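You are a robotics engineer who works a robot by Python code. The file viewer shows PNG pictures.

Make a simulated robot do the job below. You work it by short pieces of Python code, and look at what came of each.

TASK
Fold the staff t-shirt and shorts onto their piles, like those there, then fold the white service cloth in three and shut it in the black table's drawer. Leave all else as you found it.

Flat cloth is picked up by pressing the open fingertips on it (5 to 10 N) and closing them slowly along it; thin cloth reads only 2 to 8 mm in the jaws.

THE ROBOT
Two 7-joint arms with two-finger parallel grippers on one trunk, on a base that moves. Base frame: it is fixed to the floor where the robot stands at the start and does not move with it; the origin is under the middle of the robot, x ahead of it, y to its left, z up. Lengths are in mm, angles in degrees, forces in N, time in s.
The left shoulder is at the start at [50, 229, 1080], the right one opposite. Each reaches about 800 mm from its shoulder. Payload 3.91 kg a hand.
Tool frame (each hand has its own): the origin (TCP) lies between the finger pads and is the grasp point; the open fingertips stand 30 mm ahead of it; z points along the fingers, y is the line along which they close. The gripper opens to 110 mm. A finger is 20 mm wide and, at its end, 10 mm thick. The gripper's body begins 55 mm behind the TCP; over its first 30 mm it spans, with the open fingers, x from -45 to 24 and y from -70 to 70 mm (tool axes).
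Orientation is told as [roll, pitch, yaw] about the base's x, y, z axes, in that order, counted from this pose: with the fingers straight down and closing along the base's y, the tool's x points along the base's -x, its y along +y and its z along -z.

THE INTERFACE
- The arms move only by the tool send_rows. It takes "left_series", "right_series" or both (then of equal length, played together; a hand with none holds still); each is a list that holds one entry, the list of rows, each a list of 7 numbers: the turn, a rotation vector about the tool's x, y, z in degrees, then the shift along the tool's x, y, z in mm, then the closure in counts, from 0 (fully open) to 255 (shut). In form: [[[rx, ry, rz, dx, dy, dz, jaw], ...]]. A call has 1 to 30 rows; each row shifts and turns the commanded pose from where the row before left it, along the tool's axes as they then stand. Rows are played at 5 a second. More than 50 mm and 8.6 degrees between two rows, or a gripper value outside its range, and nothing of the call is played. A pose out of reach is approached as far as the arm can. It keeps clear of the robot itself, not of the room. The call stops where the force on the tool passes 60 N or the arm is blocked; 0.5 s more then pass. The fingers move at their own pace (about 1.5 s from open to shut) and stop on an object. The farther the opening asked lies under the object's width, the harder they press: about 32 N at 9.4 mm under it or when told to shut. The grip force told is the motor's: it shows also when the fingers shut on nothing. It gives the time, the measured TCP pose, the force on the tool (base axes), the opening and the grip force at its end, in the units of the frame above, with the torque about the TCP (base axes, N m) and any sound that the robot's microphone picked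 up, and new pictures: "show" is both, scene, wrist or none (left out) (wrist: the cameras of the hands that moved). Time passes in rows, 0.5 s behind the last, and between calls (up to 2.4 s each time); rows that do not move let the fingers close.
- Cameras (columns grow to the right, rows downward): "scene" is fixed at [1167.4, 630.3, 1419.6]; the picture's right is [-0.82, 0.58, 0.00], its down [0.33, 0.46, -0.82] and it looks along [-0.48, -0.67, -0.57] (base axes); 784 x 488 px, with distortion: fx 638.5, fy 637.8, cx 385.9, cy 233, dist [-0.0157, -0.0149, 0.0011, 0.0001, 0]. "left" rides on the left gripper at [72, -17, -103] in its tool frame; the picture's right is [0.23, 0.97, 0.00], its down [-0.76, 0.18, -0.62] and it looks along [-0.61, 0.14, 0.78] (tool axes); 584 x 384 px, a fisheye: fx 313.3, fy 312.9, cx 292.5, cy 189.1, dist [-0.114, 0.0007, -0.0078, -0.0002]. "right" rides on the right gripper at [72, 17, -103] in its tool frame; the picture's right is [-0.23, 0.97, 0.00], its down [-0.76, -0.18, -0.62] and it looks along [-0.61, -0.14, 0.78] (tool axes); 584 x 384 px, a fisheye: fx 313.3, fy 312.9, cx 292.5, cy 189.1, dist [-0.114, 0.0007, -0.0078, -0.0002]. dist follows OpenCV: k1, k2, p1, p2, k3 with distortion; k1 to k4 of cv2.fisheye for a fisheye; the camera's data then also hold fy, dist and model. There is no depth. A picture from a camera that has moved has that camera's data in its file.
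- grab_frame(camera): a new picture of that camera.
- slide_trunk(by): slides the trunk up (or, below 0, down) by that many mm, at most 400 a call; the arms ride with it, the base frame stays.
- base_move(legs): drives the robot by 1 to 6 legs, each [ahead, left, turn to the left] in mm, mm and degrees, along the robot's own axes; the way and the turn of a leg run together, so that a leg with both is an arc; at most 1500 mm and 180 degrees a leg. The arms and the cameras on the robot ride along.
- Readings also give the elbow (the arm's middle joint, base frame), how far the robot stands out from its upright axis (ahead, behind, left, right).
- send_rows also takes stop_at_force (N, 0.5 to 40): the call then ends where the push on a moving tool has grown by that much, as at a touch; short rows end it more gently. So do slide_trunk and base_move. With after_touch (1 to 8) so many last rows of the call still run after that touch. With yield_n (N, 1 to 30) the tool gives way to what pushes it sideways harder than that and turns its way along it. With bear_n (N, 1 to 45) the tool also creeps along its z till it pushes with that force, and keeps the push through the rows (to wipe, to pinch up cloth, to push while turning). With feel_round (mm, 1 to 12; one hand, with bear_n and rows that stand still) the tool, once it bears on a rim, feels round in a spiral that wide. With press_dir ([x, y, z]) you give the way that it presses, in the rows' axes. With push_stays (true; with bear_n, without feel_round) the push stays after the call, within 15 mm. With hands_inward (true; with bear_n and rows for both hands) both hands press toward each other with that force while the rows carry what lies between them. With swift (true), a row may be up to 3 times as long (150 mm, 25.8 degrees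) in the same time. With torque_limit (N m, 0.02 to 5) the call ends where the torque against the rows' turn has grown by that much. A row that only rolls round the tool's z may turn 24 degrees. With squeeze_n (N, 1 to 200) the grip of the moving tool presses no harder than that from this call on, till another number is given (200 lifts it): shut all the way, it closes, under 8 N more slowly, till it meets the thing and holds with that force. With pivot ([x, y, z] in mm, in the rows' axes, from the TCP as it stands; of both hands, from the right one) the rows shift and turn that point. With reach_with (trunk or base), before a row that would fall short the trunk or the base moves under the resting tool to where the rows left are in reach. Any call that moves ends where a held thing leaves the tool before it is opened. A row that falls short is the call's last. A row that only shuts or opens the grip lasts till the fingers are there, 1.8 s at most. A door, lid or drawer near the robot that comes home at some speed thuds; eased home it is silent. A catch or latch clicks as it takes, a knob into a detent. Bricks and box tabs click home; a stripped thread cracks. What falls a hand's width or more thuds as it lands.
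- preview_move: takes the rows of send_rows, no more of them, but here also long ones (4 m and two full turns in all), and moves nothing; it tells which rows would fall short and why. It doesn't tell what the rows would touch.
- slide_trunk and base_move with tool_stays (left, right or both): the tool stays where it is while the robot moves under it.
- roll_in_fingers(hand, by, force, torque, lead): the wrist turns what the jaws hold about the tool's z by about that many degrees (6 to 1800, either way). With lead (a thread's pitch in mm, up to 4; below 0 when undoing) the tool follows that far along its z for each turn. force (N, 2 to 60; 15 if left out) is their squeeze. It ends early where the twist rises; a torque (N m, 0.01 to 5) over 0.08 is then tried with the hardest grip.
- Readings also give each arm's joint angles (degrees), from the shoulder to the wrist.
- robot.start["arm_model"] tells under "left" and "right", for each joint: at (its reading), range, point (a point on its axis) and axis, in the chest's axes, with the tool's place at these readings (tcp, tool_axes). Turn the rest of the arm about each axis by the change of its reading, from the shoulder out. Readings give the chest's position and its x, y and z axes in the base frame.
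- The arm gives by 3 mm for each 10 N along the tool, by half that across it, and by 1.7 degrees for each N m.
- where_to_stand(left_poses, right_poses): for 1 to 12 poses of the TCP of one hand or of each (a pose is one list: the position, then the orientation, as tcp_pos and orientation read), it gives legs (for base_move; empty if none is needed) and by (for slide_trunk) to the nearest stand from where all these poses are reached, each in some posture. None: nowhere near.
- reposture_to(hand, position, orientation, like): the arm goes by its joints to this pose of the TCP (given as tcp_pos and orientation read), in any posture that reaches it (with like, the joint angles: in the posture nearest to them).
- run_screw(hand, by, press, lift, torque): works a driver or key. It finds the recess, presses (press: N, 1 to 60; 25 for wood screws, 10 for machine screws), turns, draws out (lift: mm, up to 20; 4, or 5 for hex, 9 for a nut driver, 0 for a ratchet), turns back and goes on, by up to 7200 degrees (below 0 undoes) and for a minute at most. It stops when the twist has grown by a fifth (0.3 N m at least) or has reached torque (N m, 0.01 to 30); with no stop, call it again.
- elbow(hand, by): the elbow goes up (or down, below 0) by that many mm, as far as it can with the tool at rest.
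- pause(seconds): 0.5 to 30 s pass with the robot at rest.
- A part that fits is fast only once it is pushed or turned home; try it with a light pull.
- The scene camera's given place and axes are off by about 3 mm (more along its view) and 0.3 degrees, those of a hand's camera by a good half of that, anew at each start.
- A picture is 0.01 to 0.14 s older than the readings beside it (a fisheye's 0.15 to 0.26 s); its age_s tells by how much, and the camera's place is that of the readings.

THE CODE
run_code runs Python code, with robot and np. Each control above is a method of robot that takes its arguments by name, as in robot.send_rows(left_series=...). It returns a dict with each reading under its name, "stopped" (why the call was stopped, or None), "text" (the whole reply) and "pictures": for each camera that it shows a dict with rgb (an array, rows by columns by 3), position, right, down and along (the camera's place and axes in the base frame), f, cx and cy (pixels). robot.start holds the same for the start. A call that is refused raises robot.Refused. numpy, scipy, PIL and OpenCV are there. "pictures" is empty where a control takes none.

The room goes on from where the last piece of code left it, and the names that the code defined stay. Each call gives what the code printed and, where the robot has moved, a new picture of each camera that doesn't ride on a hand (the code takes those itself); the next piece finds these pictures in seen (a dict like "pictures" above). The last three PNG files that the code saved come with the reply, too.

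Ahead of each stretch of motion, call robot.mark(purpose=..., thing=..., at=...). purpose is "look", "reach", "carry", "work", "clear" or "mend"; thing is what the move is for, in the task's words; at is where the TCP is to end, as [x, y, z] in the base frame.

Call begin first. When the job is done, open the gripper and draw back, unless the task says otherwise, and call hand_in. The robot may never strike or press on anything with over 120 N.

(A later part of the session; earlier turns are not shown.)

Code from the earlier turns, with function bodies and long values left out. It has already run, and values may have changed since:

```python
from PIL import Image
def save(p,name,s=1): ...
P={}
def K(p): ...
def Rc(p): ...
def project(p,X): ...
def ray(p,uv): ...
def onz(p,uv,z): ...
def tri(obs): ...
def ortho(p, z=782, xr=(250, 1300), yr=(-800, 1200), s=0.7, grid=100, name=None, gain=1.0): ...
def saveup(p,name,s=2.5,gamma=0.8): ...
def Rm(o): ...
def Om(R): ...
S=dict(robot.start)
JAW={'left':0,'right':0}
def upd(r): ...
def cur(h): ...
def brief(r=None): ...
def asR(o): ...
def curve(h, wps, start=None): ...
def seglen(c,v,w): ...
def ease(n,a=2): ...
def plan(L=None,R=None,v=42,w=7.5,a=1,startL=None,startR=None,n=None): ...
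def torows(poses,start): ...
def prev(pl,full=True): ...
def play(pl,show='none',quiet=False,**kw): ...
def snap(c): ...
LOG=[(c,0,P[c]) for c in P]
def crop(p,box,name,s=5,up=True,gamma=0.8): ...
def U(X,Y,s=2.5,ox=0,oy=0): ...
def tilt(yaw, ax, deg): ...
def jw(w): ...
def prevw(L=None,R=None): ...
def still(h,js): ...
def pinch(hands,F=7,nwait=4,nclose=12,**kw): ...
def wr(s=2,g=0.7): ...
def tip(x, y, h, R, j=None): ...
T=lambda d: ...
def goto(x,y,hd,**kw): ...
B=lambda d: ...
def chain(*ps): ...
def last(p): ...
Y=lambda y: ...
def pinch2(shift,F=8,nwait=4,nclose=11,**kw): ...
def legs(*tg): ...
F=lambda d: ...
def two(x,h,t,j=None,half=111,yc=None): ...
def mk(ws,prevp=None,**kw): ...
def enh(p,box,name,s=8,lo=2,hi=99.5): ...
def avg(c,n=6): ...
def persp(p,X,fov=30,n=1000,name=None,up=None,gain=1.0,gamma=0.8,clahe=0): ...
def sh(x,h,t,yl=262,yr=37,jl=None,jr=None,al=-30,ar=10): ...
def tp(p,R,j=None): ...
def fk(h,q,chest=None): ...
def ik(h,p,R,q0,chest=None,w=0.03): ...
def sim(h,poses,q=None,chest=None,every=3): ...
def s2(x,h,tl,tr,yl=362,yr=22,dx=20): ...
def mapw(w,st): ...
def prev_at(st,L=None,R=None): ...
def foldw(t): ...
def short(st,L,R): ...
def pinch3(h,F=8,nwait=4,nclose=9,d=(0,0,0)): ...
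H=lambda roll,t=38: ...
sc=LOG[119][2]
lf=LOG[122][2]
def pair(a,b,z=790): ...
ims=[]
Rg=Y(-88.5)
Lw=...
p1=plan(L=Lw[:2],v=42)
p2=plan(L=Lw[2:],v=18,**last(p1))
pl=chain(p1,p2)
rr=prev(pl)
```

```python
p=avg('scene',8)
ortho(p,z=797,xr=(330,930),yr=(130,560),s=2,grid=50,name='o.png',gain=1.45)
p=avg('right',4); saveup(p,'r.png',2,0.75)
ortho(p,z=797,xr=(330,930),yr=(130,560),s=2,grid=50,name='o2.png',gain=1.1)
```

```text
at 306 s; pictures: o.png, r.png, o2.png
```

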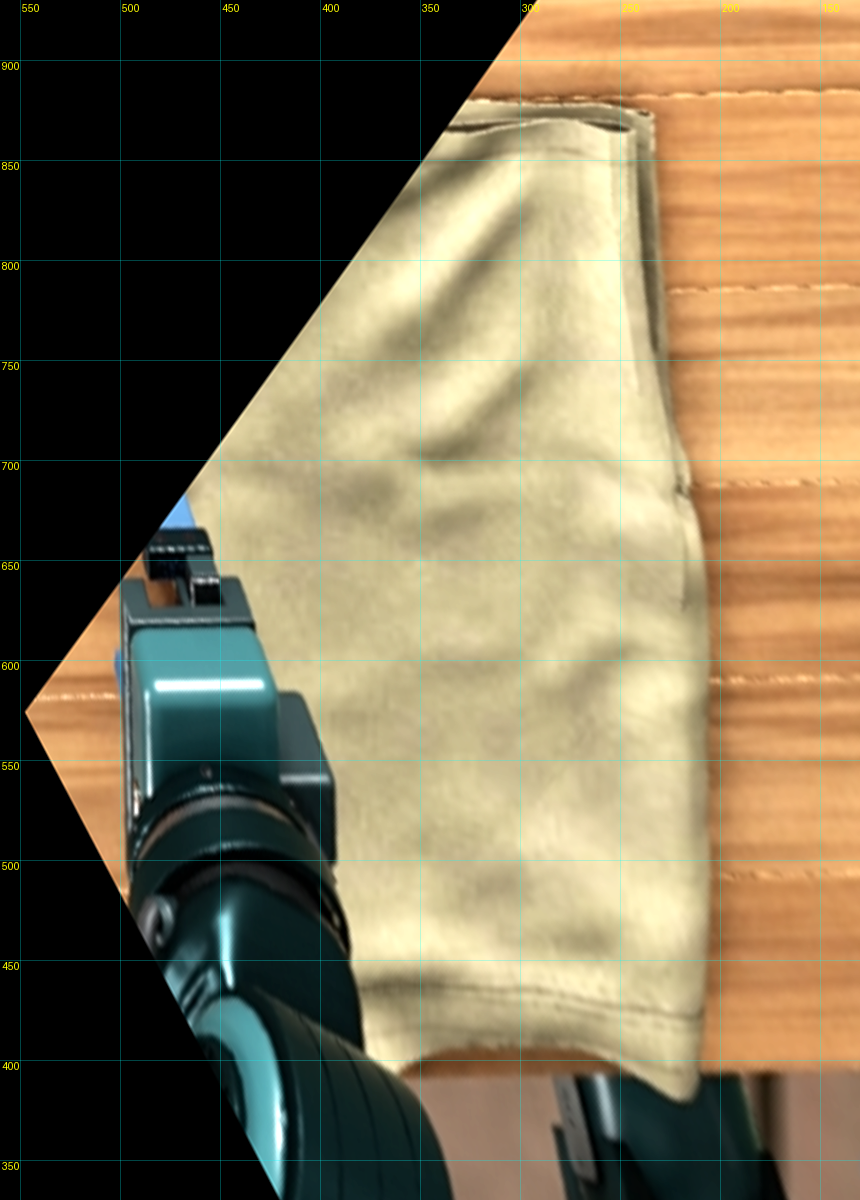

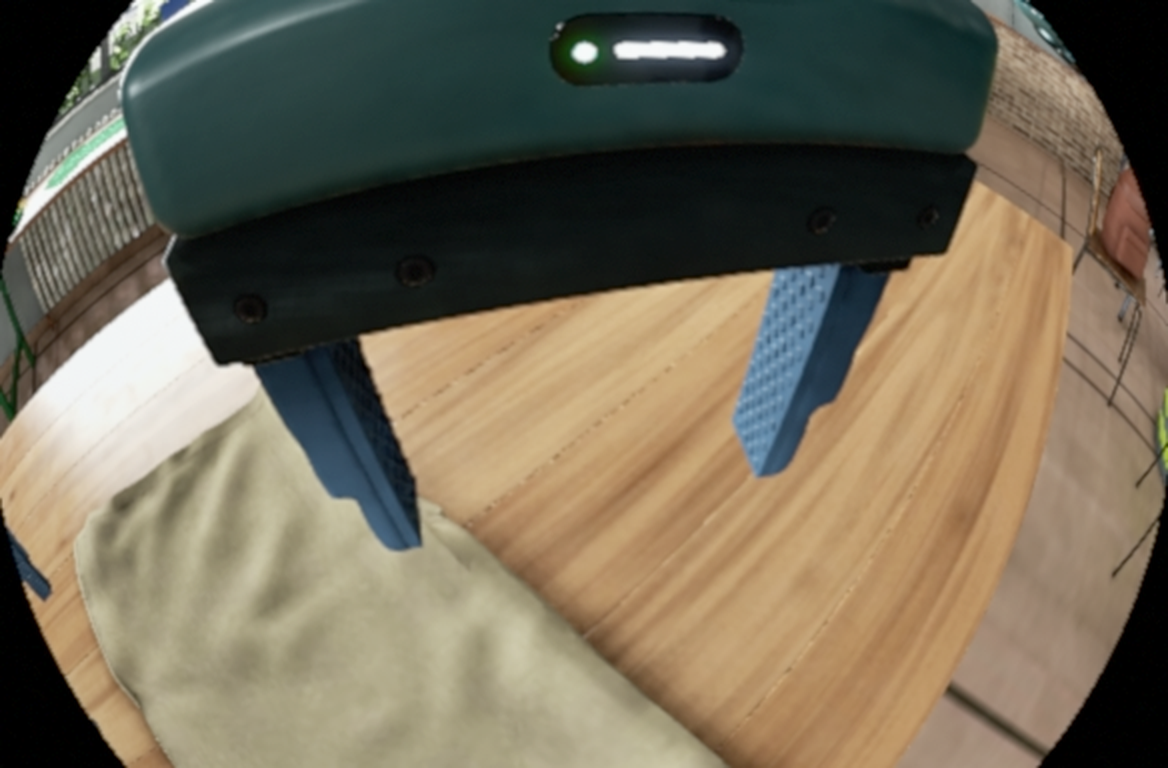

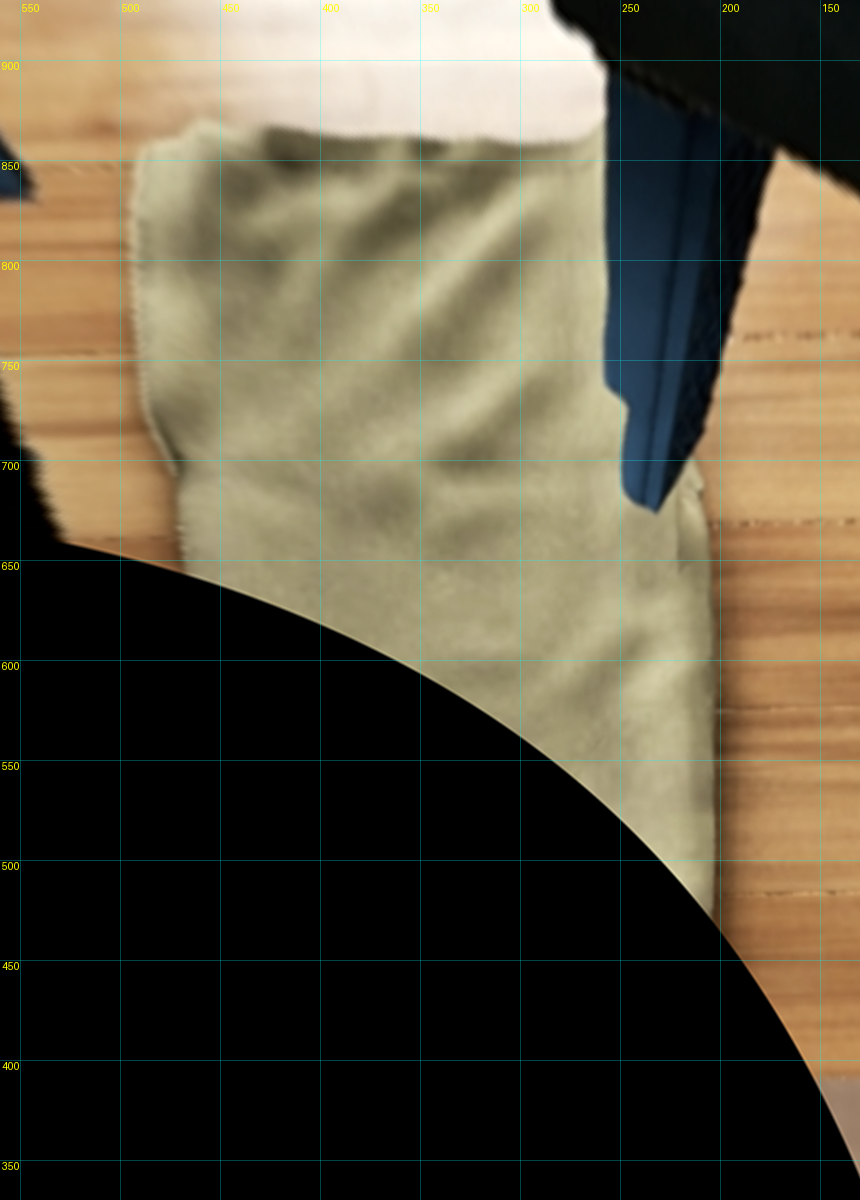

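```python
def drapew(yl,yr,x0=420,x1=653,top=25):
    L=[];R=[]
    for x,h,d in [(x0-5,300,8),(x0+5,top+228,14),(x0+80,top+152,28),(x0+160,top+78,36),(x1,top+18,38)]:
        L.append(tip(x-3,yl,h,B(d),255)); R.append(tip(x+3,yr,h,B(d),255))
    return L,R
L,R=drapew(940,743)
for bx in (120,140,160,180):
    for cz in (1080,1150,1220):
        print(bx,cz,short((bx,842,1.5,cz),L,R))
```

```text
120 1080 left : row 5 (row 5: joint 6 at its end (1 is at the shoulder); short by 40.0 mm and 1.0 degrees | right : row 5 (row 5: joint 6 at its end (1 is at the shoulder); short by 23.0 mm and 1.0 degrees
120 1150 left : row 5 (row 5: joint 6 at its end (1 is at the shoulder); short by 48.0 mm and 1.0 degrees | right : row 5 (row 5: joint 6 at its end (1 is at the shoulder); short by 35.0 mm and 1.0 degrees
120 1220 left : row 5 (row 5: the arm is stretched; short by 66.0 mm and 1.0 degrees | right : row 5 (row 5: the arm is stretched; short by 54.0 mm and 1.0 degrees
140 1080 left : row 5 (row 5: joint 6 at its end (1 is at the shoulder); short by 18.0 mm and 0.0 degrees
140 1150 left : row 5 (row 5: the arm is stretched; short by 28.0 mm and 1.0 degrees | right : row 5 (row 5: the arm is stretched; short by 14.0 mm and 0.0 degrees
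140 1220 left : row 5 (row 5: the arm is stretched; short by 48.0 mm and 1.0 degrees | right : row 5 (row 5: the arm is stretched; short by 34.0 mm and 1.0 degrees
160 1080 OK
160 1150 left : row 5 (row 5: the arm is stretched; short by 8.0 mm and 0.0 degrees
160 1220 left : row 5 (row 5: the arm is stretched; short by 28.0 mm and 1.0 degrees | right : row 5 (row 5: the arm is stretched; short by 16.0 mm and 0.0 degrees
180 1080 OK
180 1150 OK
180 1220 left : row 5 (row 5: the arm is stretched; short by 10.0 mm and 0.0 degrees
at 306 s; pictures: scene
```

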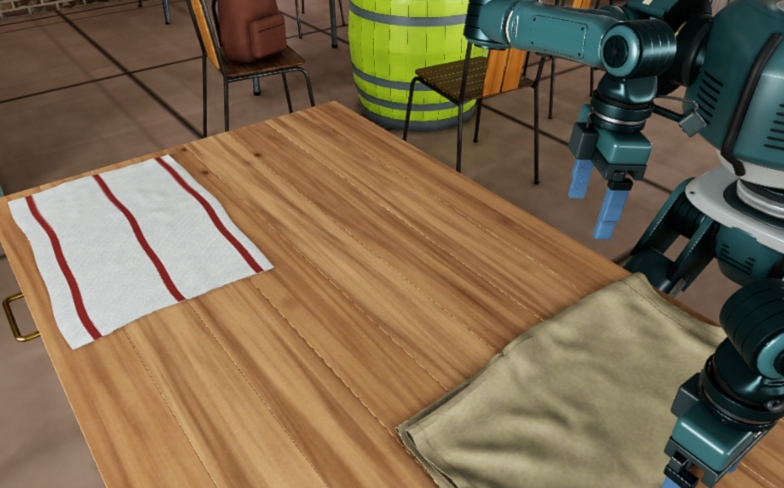

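```python
Rg=Y(-89.5)
Lw=[tip(680,460,62,Rg,jw(92)),tip(668,440,36,Rg,jw(90)),tip(668,440,12,Rg,jw(90))]
Rw=[tip(650,236,80,Y(-82),jw(90)),tip(668,243,36,Rg,jw(90)),tip(668,243,12,Rg,jw(90))]
pl=plan(L=Lw,R=Rw,v=40)
print(len(pl['left']))
rr=prev(pl)
if 'every row' in rr['text']:
    robot.mark(purpose='reach',thing='shorts (crosswise fold line)',at=[668,440,815])
    r=play(pl)
    if not r['stopped']:
        pinch2({'left':[0.5,0,0],'right':[0.5,0,0]},F=10,nwait=4,nclose=11)
    wr(1.6,0.75)
```

```text
10
every row is in reach
t 308.0 stopped: None base [136.7, 243.2, -0.5] chest [136.3, 241.4, 1079.8]
  left [670.7, 437.0, 822.4] [-0.2, 0.1, -89.1] F [-0.6, -0.8, 0.9] w 90.0 g 0.0 q [80.3, 36.1, -87.6, 81.3, 82.9, -85.7, -43.7] el [446.9, 635.1, 1037.3]
  right [667.8, 244.5, 822.2] [-0.3, 0.2, -89.7] F [0.2, -0.2, 1.2] w 90.1 g 0.1 q [84.7, 5.8, -94.8, 63.9, -92.1, 83.1, -31.9] el [496.3, 3.2, 1052.8]
  > left joints allow a turn about the tool's z of: [120.0, -220.0]
  > right joints allow a turn about the tool's z of: [200.0, -140.0]
  > stops so far: 1
t 312.5 stopped: stopped in row 12 (left hand): the held thing left the tool; the commanded pose is now the measured one base [136.7, 243.2, -0.5] chest [135.9, 241.3, 1079.5]
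  left [671.2, 437.3, 815.5] [-0.1, -0.3, -89.2] F [-0.4, 0.6, 1.7] w 24.9 g 0.2 q [79.5, 35.9, -87.2, 80.6, 82.5, -85.2, -44.3] el [448.7, 635.7, 1032.4]
  right [667.7, 243.8, 814.5] [0.0, 0.1, -89.8] F [0.6, 0.6, 4.2] w 27.6 g 0.0 q [84.0, 5.6, -95.1, 63.6, -92.7, 82.3, -31.9] el [496.1, 5.4, 1046.4]
  > left joints allow a turn about the tool's z of: [120.0, -220.0]
  > right joints allow a turn about the tool's z of: [200.0, -140.0]
  > stops so far: 1
  > stopped in row 12 (left hand): the held thing left the tool; the commanded pose is now the measured one
at 313 s; pictures: scene, l.png, r.png
```

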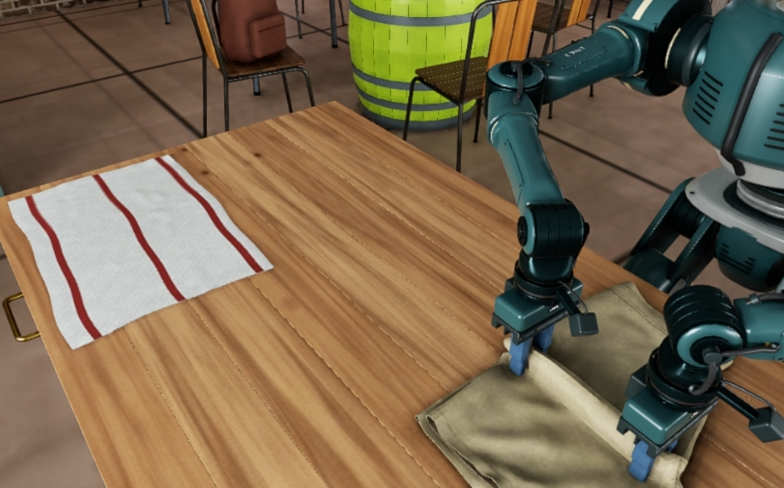

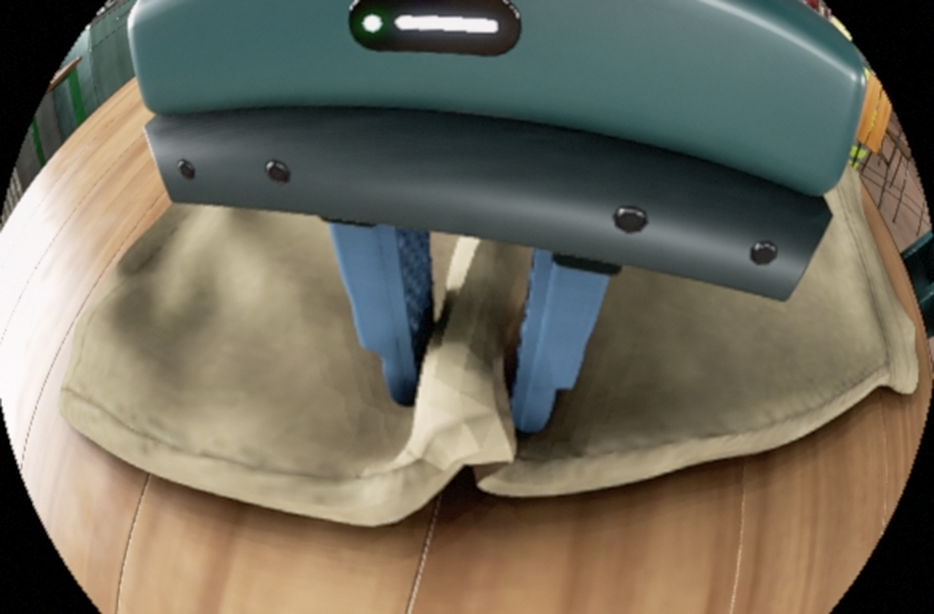

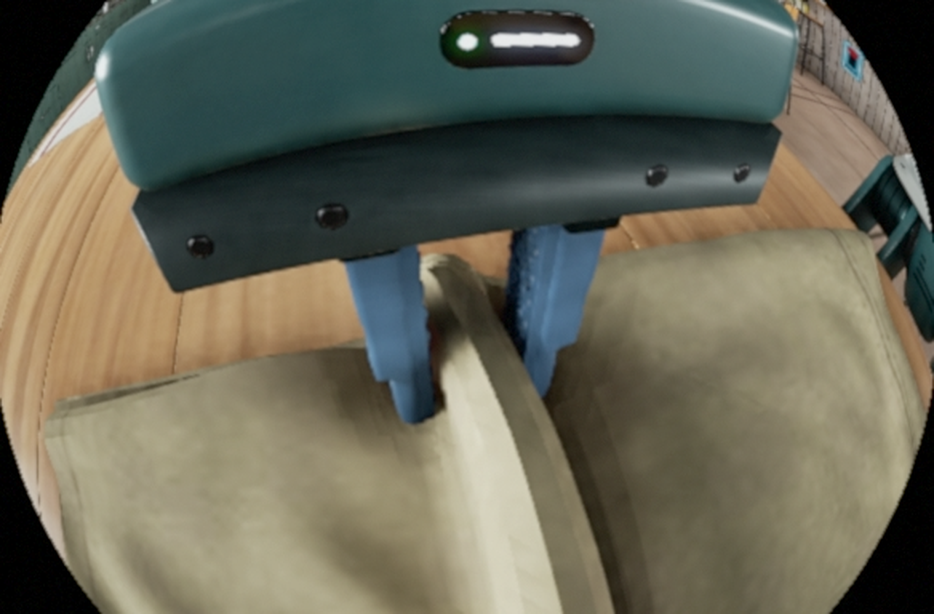

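```python
JAW['left']=jw(24);JAW['right']=jw(26)
robot.mark(purpose='reach',thing='shorts (crosswise fold line)',at=[670,438,815])
pinch2({'left':[0.3,0,0],'right':[0.3,0,0]},F=7,nwait=1,nclose=4)
wr(1.6,0.75)
```

```text
t 314.9 stopped: None base [136.6, 243.2, -0.5] chest [136.3, 242.6, 1080.2]
  left [671.7, 436.9, 815.2] [-0.4, -0.3, -89.4] F [-2.0, -0.2, 8.1] w 8.5 g 32.2 q [79.3, 35.6, -87.1, 80.2, 82.6, -85.2, -44.7] el [446.8, 633.7, 1030.6]
  right [669.8, 243.5, 814.5] [-0.1, 0.3, -89.9] F [0.7, 0.0, 5.3] w 7.8 g 28.3 q [83.9, 5.5, -95.0, 62.9, -92.6, 82.1, -32.3] el [496.1, 5.4, 1046.4]
  > left joints allow a turn about the tool's z of: [120.0, -220.0]
  > right joints allow a turn about the tool's z of: [200.0, -140.0]
  > stops so far: 1
at 315 s; pictures: scene, l.png, r.png
```

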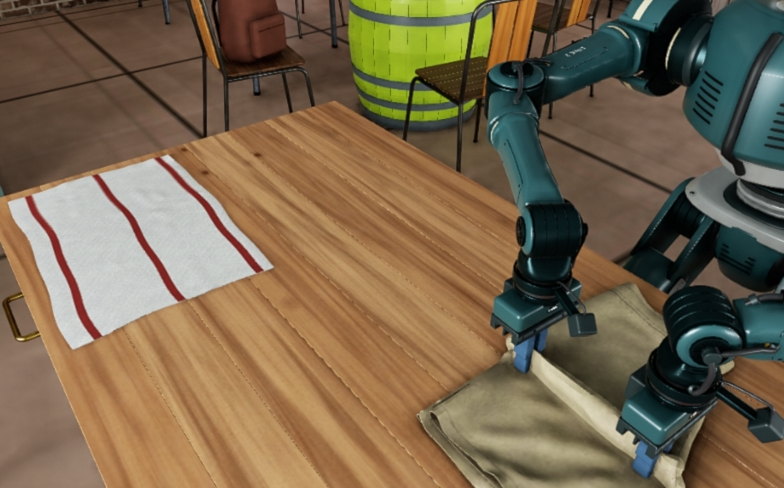

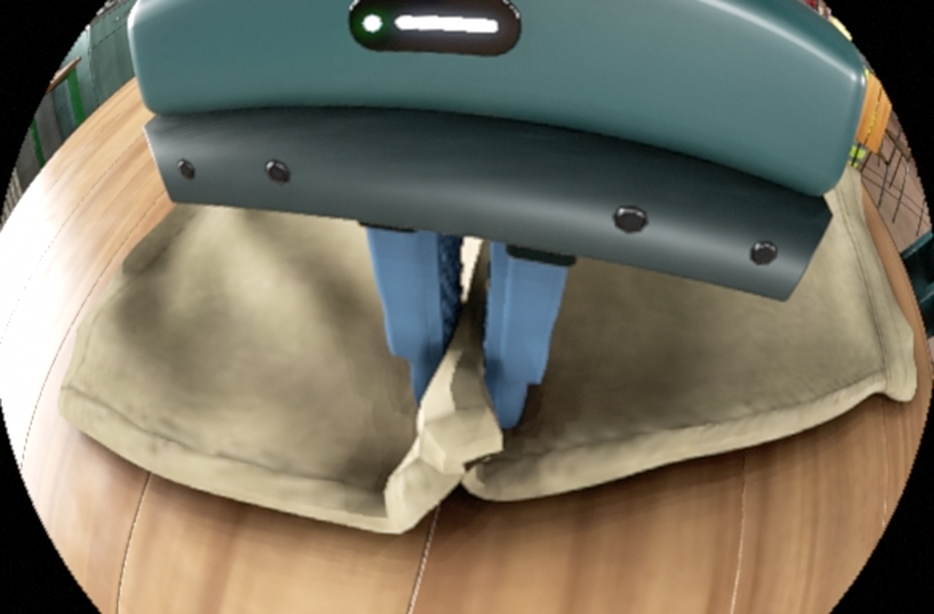

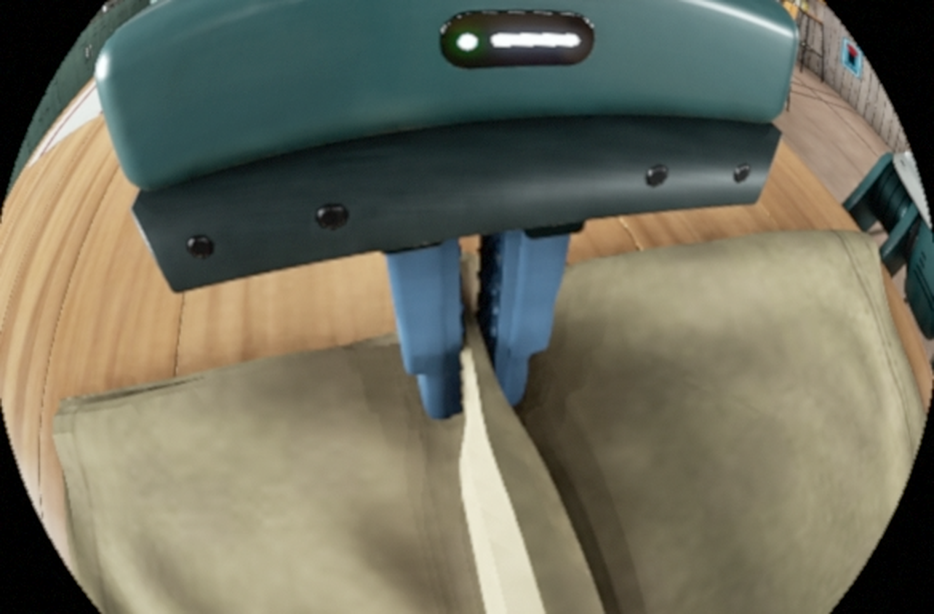

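```python
robot.mark(purpose='carry',thing='shorts',at=[480,440,1120])
pl=plan(L=[tip(664,440,50,Y(-89.5),255),tip(640,441,130,B(2),255)],R=[tip(664,242,50,Y(-89.5),255),tip(644,241,130,B(2),255)],v=32)
rr=prev(pl)
if 'every row' in rr['text']:
    play(pl); wr(1.6,0.75)
    p=avg('scene',3); Image.fromarray(p['rgb'][230:,380:]).resize((1212,774),Image.LANCZOS).save('s.png')
```

```text
every row is in reach
t 316.5 stopped: None base [136.7, 243.2, -0.5] chest [136.9, 242.1, 1078.9]
  left [639.4, 440.7, 936.7] [-1.7, 0.1, -88.8] F [0.0, -3.2, -1.2] w 8.0 g 31.7 q [90.6, 40.0, -82.3, 89.8, 91.7, -99.2, -38.6] el [437.0, 654.4, 1083.3]
  right [642.5, 243.2, 937.0] [-2.0, 0.1, -88.2] F [0.4, 4.2, -1.6] w 7.7 g 28.5 q [94.9, 8.5, -88.4, 71.2, -84.3, 94.6, -28.8] el [494.1, -13.3, 1105.8]
  > left joints allow a turn about the tool's z of: [130.0, -210.0]
  > right joints allow a turn about the tool's z of: [200.0, -140.0]
  > stops so far: 1
at 317 s; pictures: scene, l.png, r.png, s.png
```

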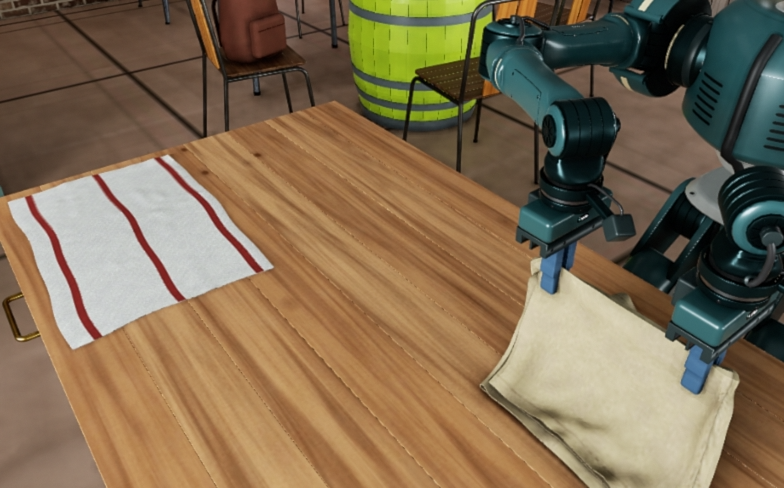

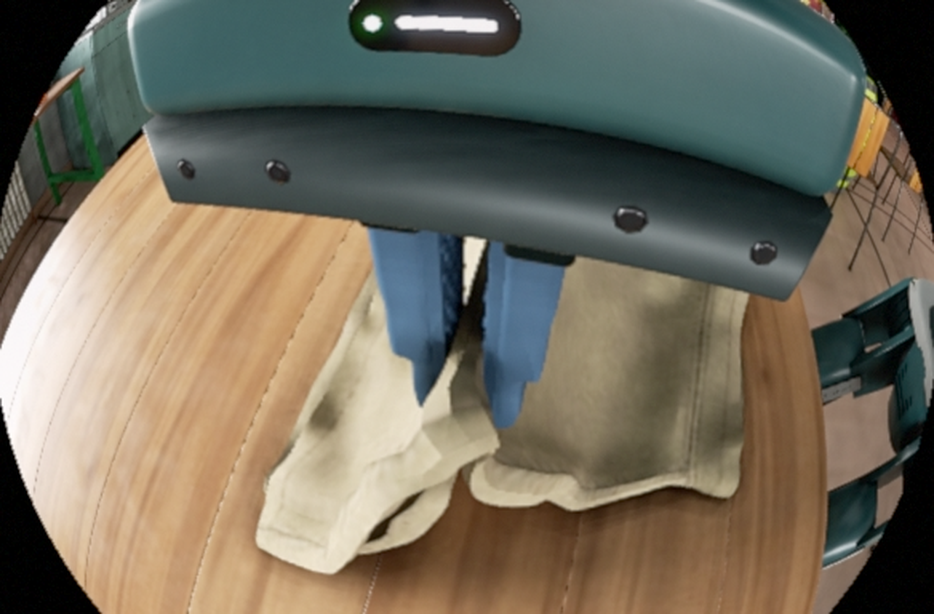

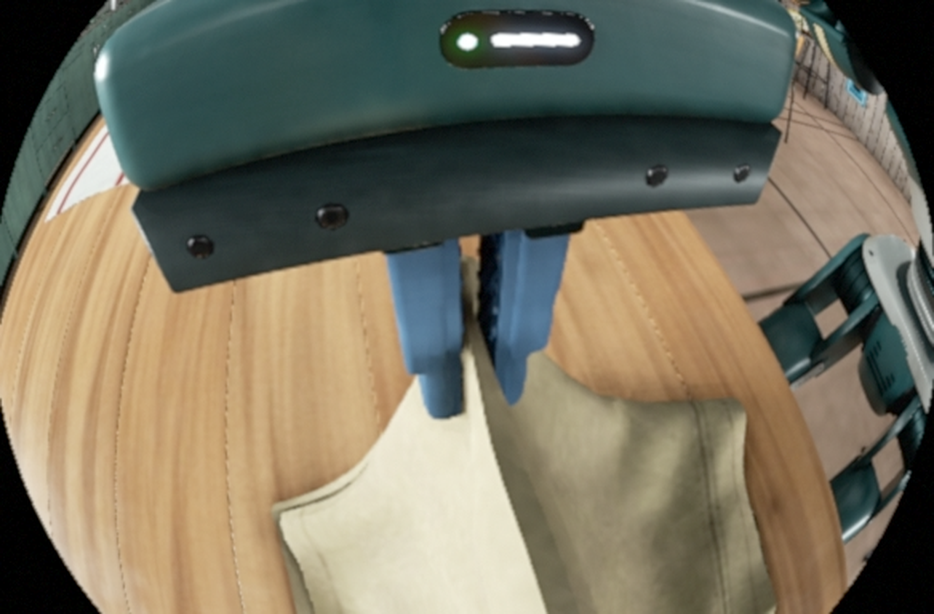

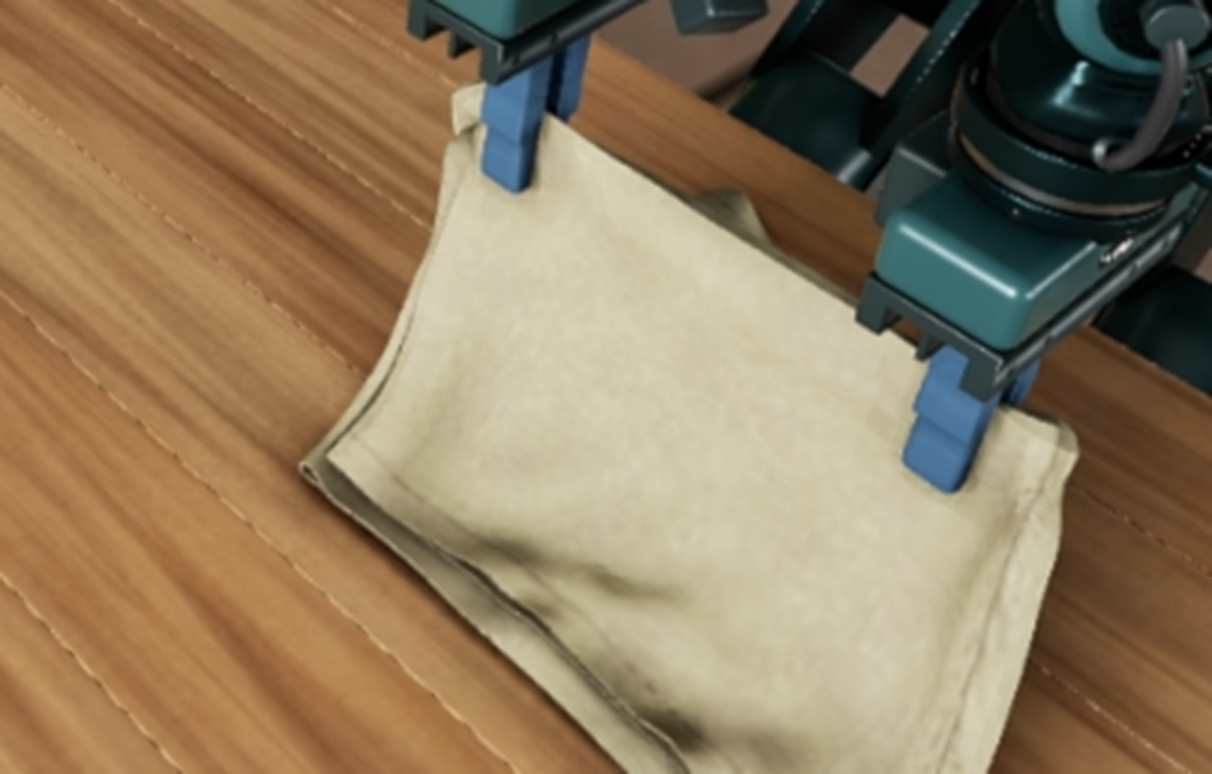

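```python
Bq=lambda d: tilt(-90.5,179.5,d)
pl=plan(L=[tip(560,438,235,Bq(5),255),tip(400,437,305,Bq(12),255)],R=[tip(561,243,235,Bq(5),255),tip(398.5,242,305,Bq(12),255)],v=36)
print(len(pl['left']))
rr=prev(pl)
if 'every row' in rr['text']:
    robot.mark(purpose='carry',thing='shorts',at=[406,437,1115])
    play(pl); wr(1.6,0.75)
    p=avg('scene',3); Image.fromarray(p['rgb'][0:400,380:]).resize((1010,1000),Image.LANCZOS).save('s.png')
```

```text
10
every row is in reach
t 319.2 stopped: None base [136.7, 243.2, -0.5] chest [137.2, 241.3, 1080.3]
  left [408.0, 435.2, 1115.5] [-11.9, -0.2, -89.9] F [0.3, -0.2, -1.4] w 8.0 g 31.4 q [127.7, 52.5, -86.8, 119.5, 139.5, -109.2, -12.9] el [350.0, 703.8, 1206.8]
  right [406.2, 243.0, 1114.5] [-12.0, -0.3, -90.8] F [0.5, -0.1, -0.5] w 7.4 g 28.3 q [118.4, 14.9, -77.1, 103.1, -45.8, 100.6, 7.9] el [452.8, -50.5, 1230.4]
  > left joints allow a turn about the tool's z of: [160.0, -210.0]
  > right joints allow a turn about the tool's z of: [210.0, -190.0]
  > stops so far: 1
at 320 s; pictures: scene, l.png, r.png, s.png
```

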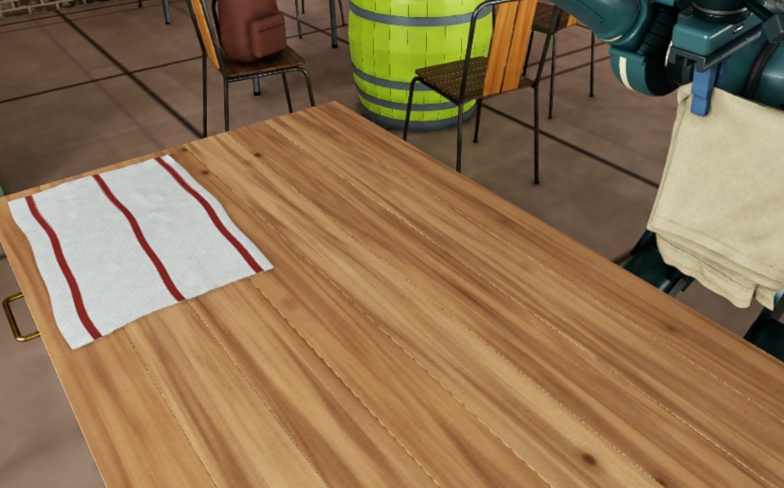

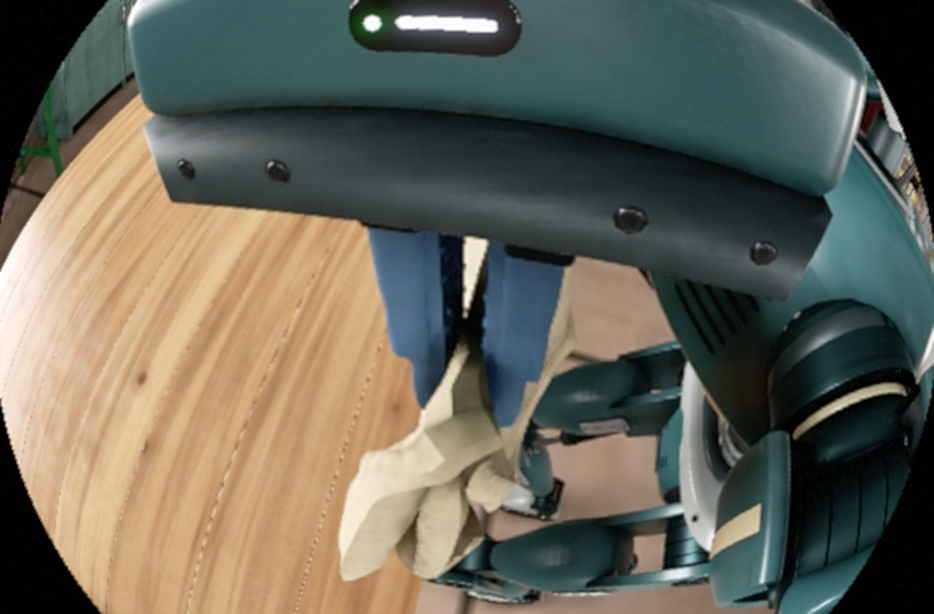

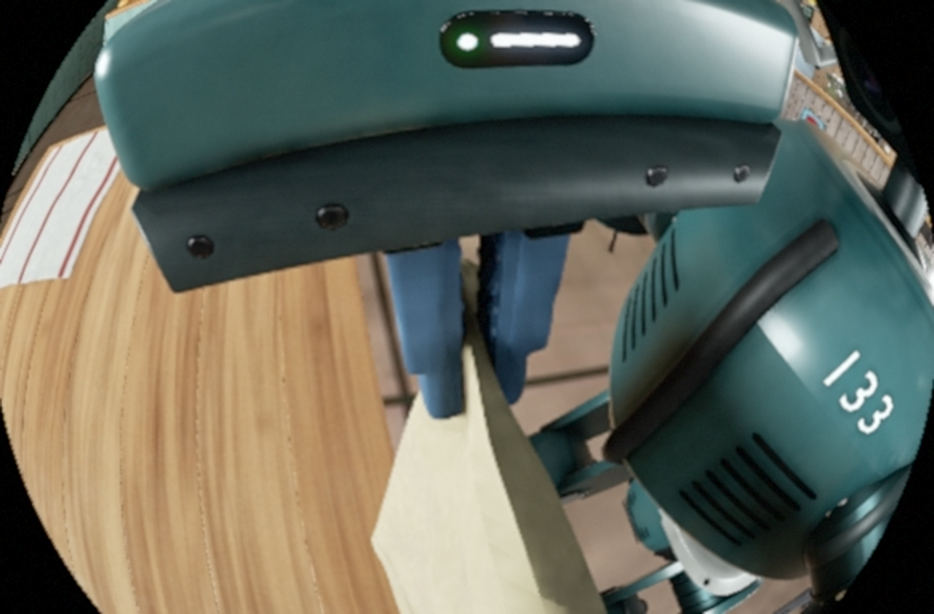

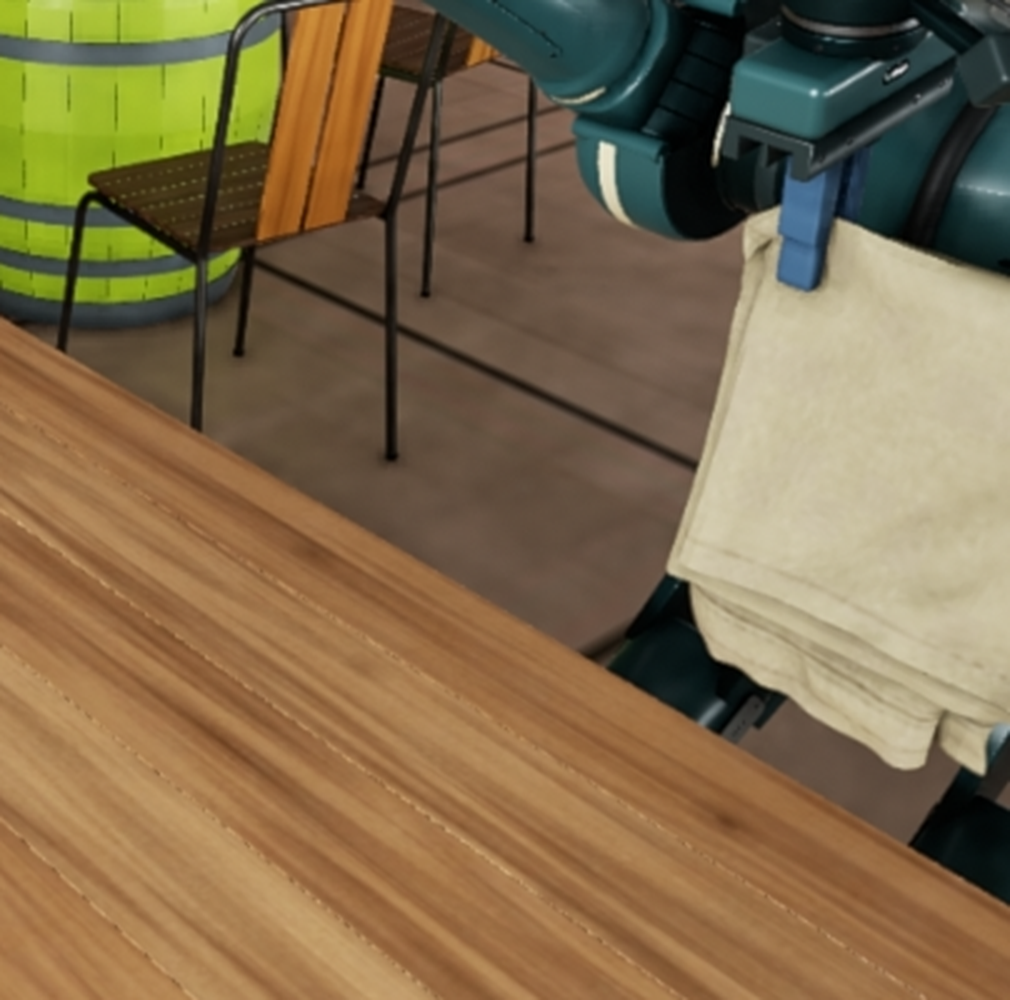

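```python
p=P['scene']
def onx(p,uv,x):
    d=ray(p,uv); t=(x-p['position'][0])/d[0]; return p['position']+t*d
for nm,(u,v),x in [('waist1',(905,768),385),('waist2',(980,772),385),('waist0',(715,655),375),('hem',(672,575),410),('hem2',(985,720),420),('top',(750,215),405)]:
    print(nm,onx(p,(380+u/2.5-.5,v/2.5-.5),x).round())
L,R=drapew(938,746)
for bx,by in ((168,750),(168,775),(168,800),(172,820)):
    print(bx,by,short((bx,by,1.5,1080),L,R))
print(S['stands out'])
```

```text
waist1 [385. 374. 840.]
waist2 [385. 409. 862.]
waist0 [375. 247. 835.]
hem [410. 225. 896.]
hem2 [420. 411. 916.]
top [ 405.  211. 1111.]
168 750 right : row 5 (row 5: joint 6 at its end (1 is at the shoulder); short by 3.0 mm and 0.0 degrees
168 775 OK
168 800 OK
172 820 OK
[379.0, 295.0, 522.0, 346.0]
at 323 s; pictures: scene
```

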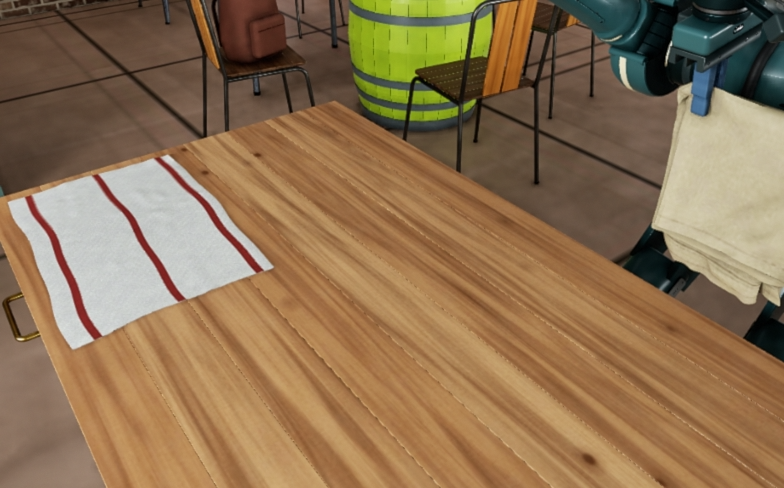

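```python
L,R=drapew(938,746,x0=420,x1=668)
for bx,by in ((172,775),(172,790),(176,785)):
    print(bx,by,short((bx,by,1.5,1080),L,R))
for d in (30,34):
    print(d,short((172,780,1.5,1080),[tip(665,938,43,B(d),255)],[tip(671,746,43,B(d),255)]))
```

```text
172 775 right : row 5 (row 5: joint 6 at its end (1 is at the shoulder); short by 6.0 mm and 0.0 degrees
172 790 OK
176 785 OK
30 OK
34 OK
at 323 s; pictures: scene
```

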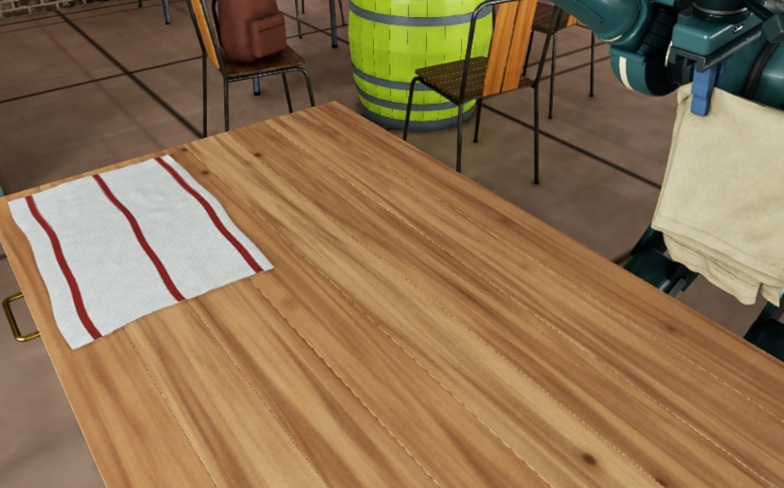

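```python
robot.mark(purpose='carry',thing='shorts',at=[436,977,1115])
r=upd(robot.base_move(legs=legs((172,785,1.5)))); brief(r)
wr(1.6,0.75)
ortho(P['left'],z=805,xr=(330,800),yr=(620,1080),s=1.8,grid=50,name='o.png',gain=1.1)
```

```text
t 328.7 stopped: None base [169.3, 782.8, 1.9] chest [168.1, 785.9, 1080.7]
  left [433.7, 988.6, 1115.6] [-12.4, -0.1, -87.8] F [0.0, -0.4, -1.6] w 8.0 g 30.9 q [127.5, 52.3, -86.9, 119.1, 139.7, -109.3, -13.1] el [365.6, 1254.2, 1205.6]
  right [437.9, 796.8, 1114.9] [-12.1, -0.4, -88.8] F [0.2, 0.3, -1.2] w 7.4 g 27.8 q [118.4, 14.9, -77.2, 103.1, -45.8, 100.7, 7.8] el [492.9, 507.2, 1230.3]
  > stops so far: 1
at 329 s; pictures: scene, l.png, r.png, o.png
```

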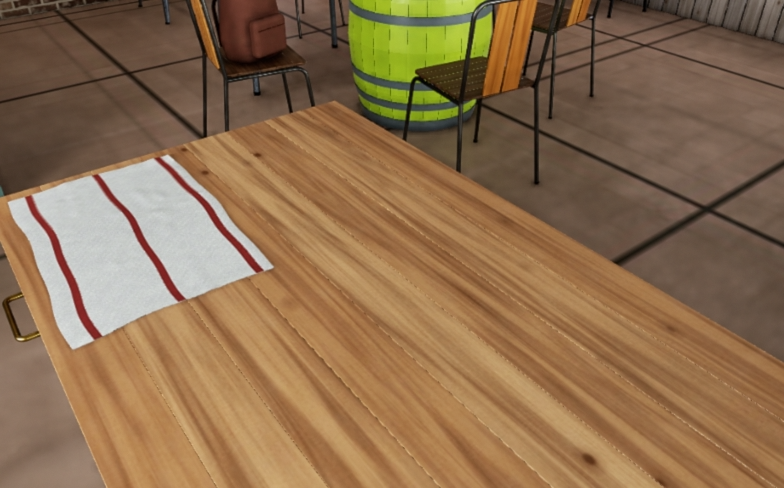

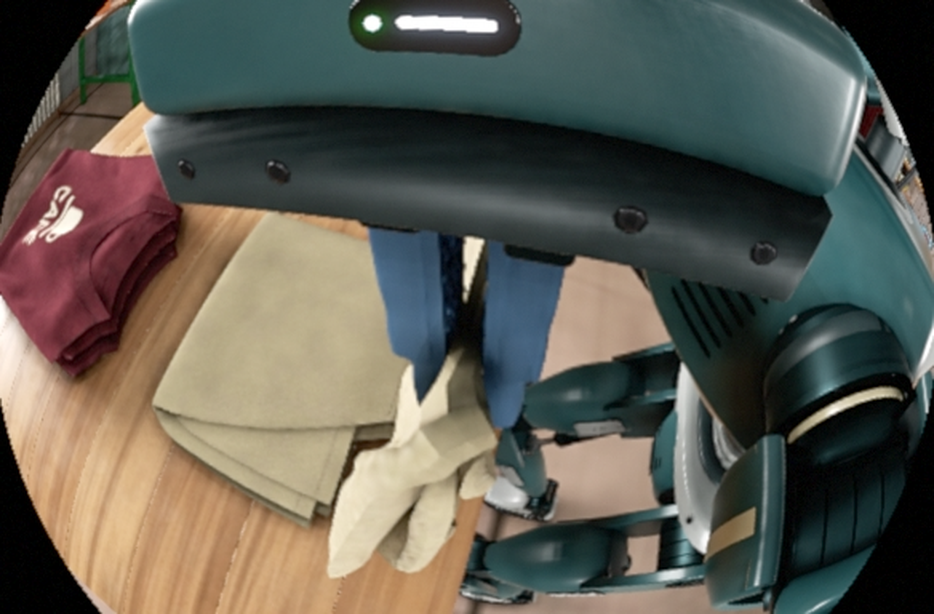

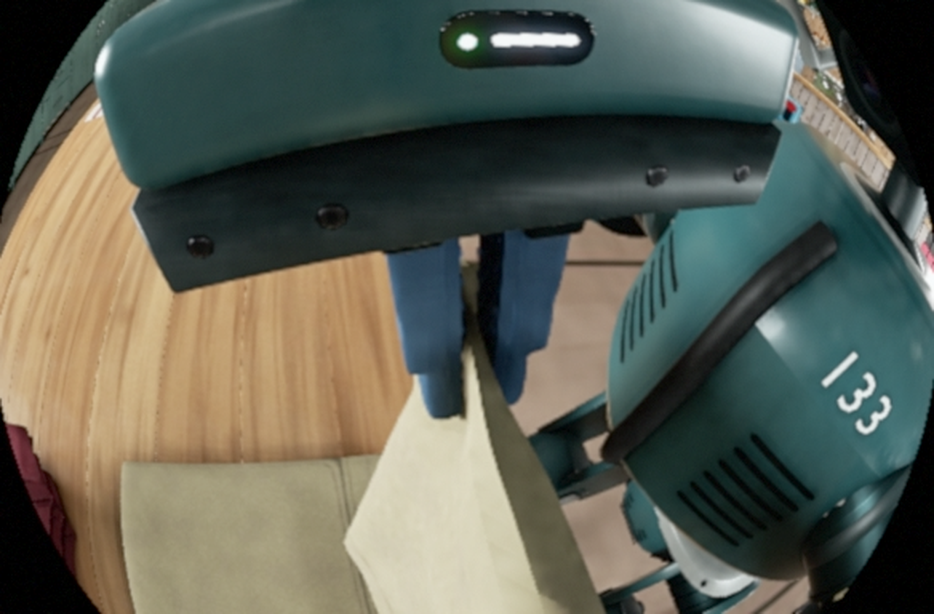

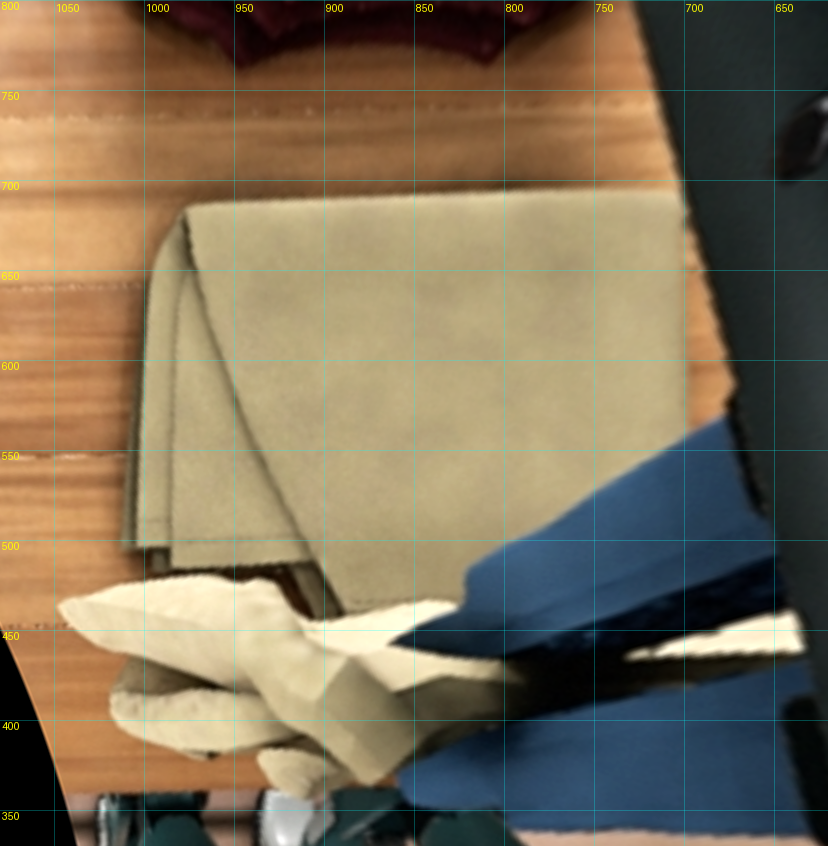

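```python
l=avg('left',4); r_=avg('right',4)
rows=[]
for z in (795,805,815):
    rows.append(np.concatenate([np.array(ortho(q,z=z,xr=(400,740),yr=(660,1030),s=1.3,grid=50,gain=1.1)) for q in (l,r_)],0))
Image.fromarray(np.concatenate(rows,1)).save('o.png')
print(l['position'],r_['position'])
```

```text
[ 435.3 1061.4 1219.8] [ 472.5  870.5 1210.4]
at 330 s; pictures: o.png
```

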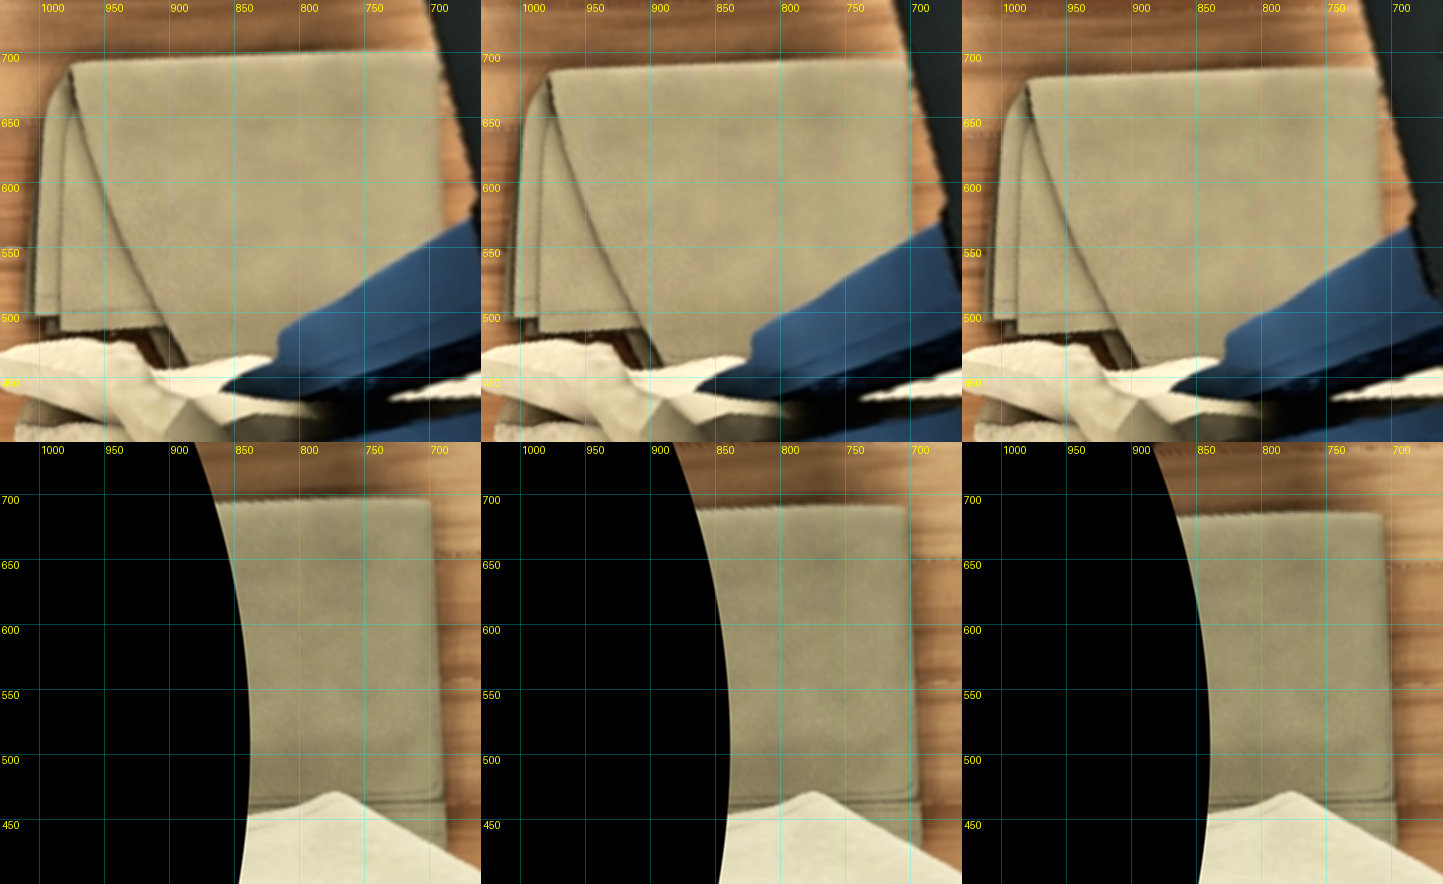

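```python
def dw(x,yr,h,d): return (tip(x-2.5,yr+192,h,B(d),255),tip(x+2.5,yr,h,B(d),255))
p1=mk([dw(418,730,292,13)],v=16)
p2=mk([dw(440,729,259,17),dw(500,731,198,26),dw(580,735,118,34),dw(638,738,62,37),dw(664,739,44,37)],p1,v=24,w=5)
pl=chain(p1,p2); print(len(p1['left']),len(p2['left']))
rr=prev(pl)
if 'every row' in rr['text']:
    robot.mark(purpose='work',thing='shorts (fold onto their pile)',at=[680,931,848])
    play(pl); wr(1.6,0.75)
    ortho(P['left'],z=820,xr=(330,800),yr=(620,1080),s=1.8,grid=50,name='o.png',gain=1.1)
```

```text
6 17
every row is in reach
t 334.8 stopped: None base [169.3, 783.0, 1.9] chest [167.5, 785.6, 1079.3]
  left [677.1, 931.0, 848.6] [-37.1, 0.8, -88.7] F [0.5, -0.3, 3.7] w 7.9 g 30.7 q [87.3, 6.9, -107.1, 36.0, 119.4, -110.8, -60.9] el [519.5, 1047.8, 1058.6]
  right [684.1, 740.9, 848.5] [-37.3, 0.9, -88.6] F [-1.6, 0.6, 3.5] w 7.4 g 27.8 q [84.0, -5.0, -100.3, 21.9, -64.6, 113.5, -60.5] el [529.8, 616.3, 1043.3]
  > left joints allow a turn about the tool's z of: [110.0, -240.0]
  > right joints allow a turn about the tool's z of: [230.0, -110.0]
  > stops so far: 1
at 335 s; pictures: scene, l.png, r.png, o.png
```

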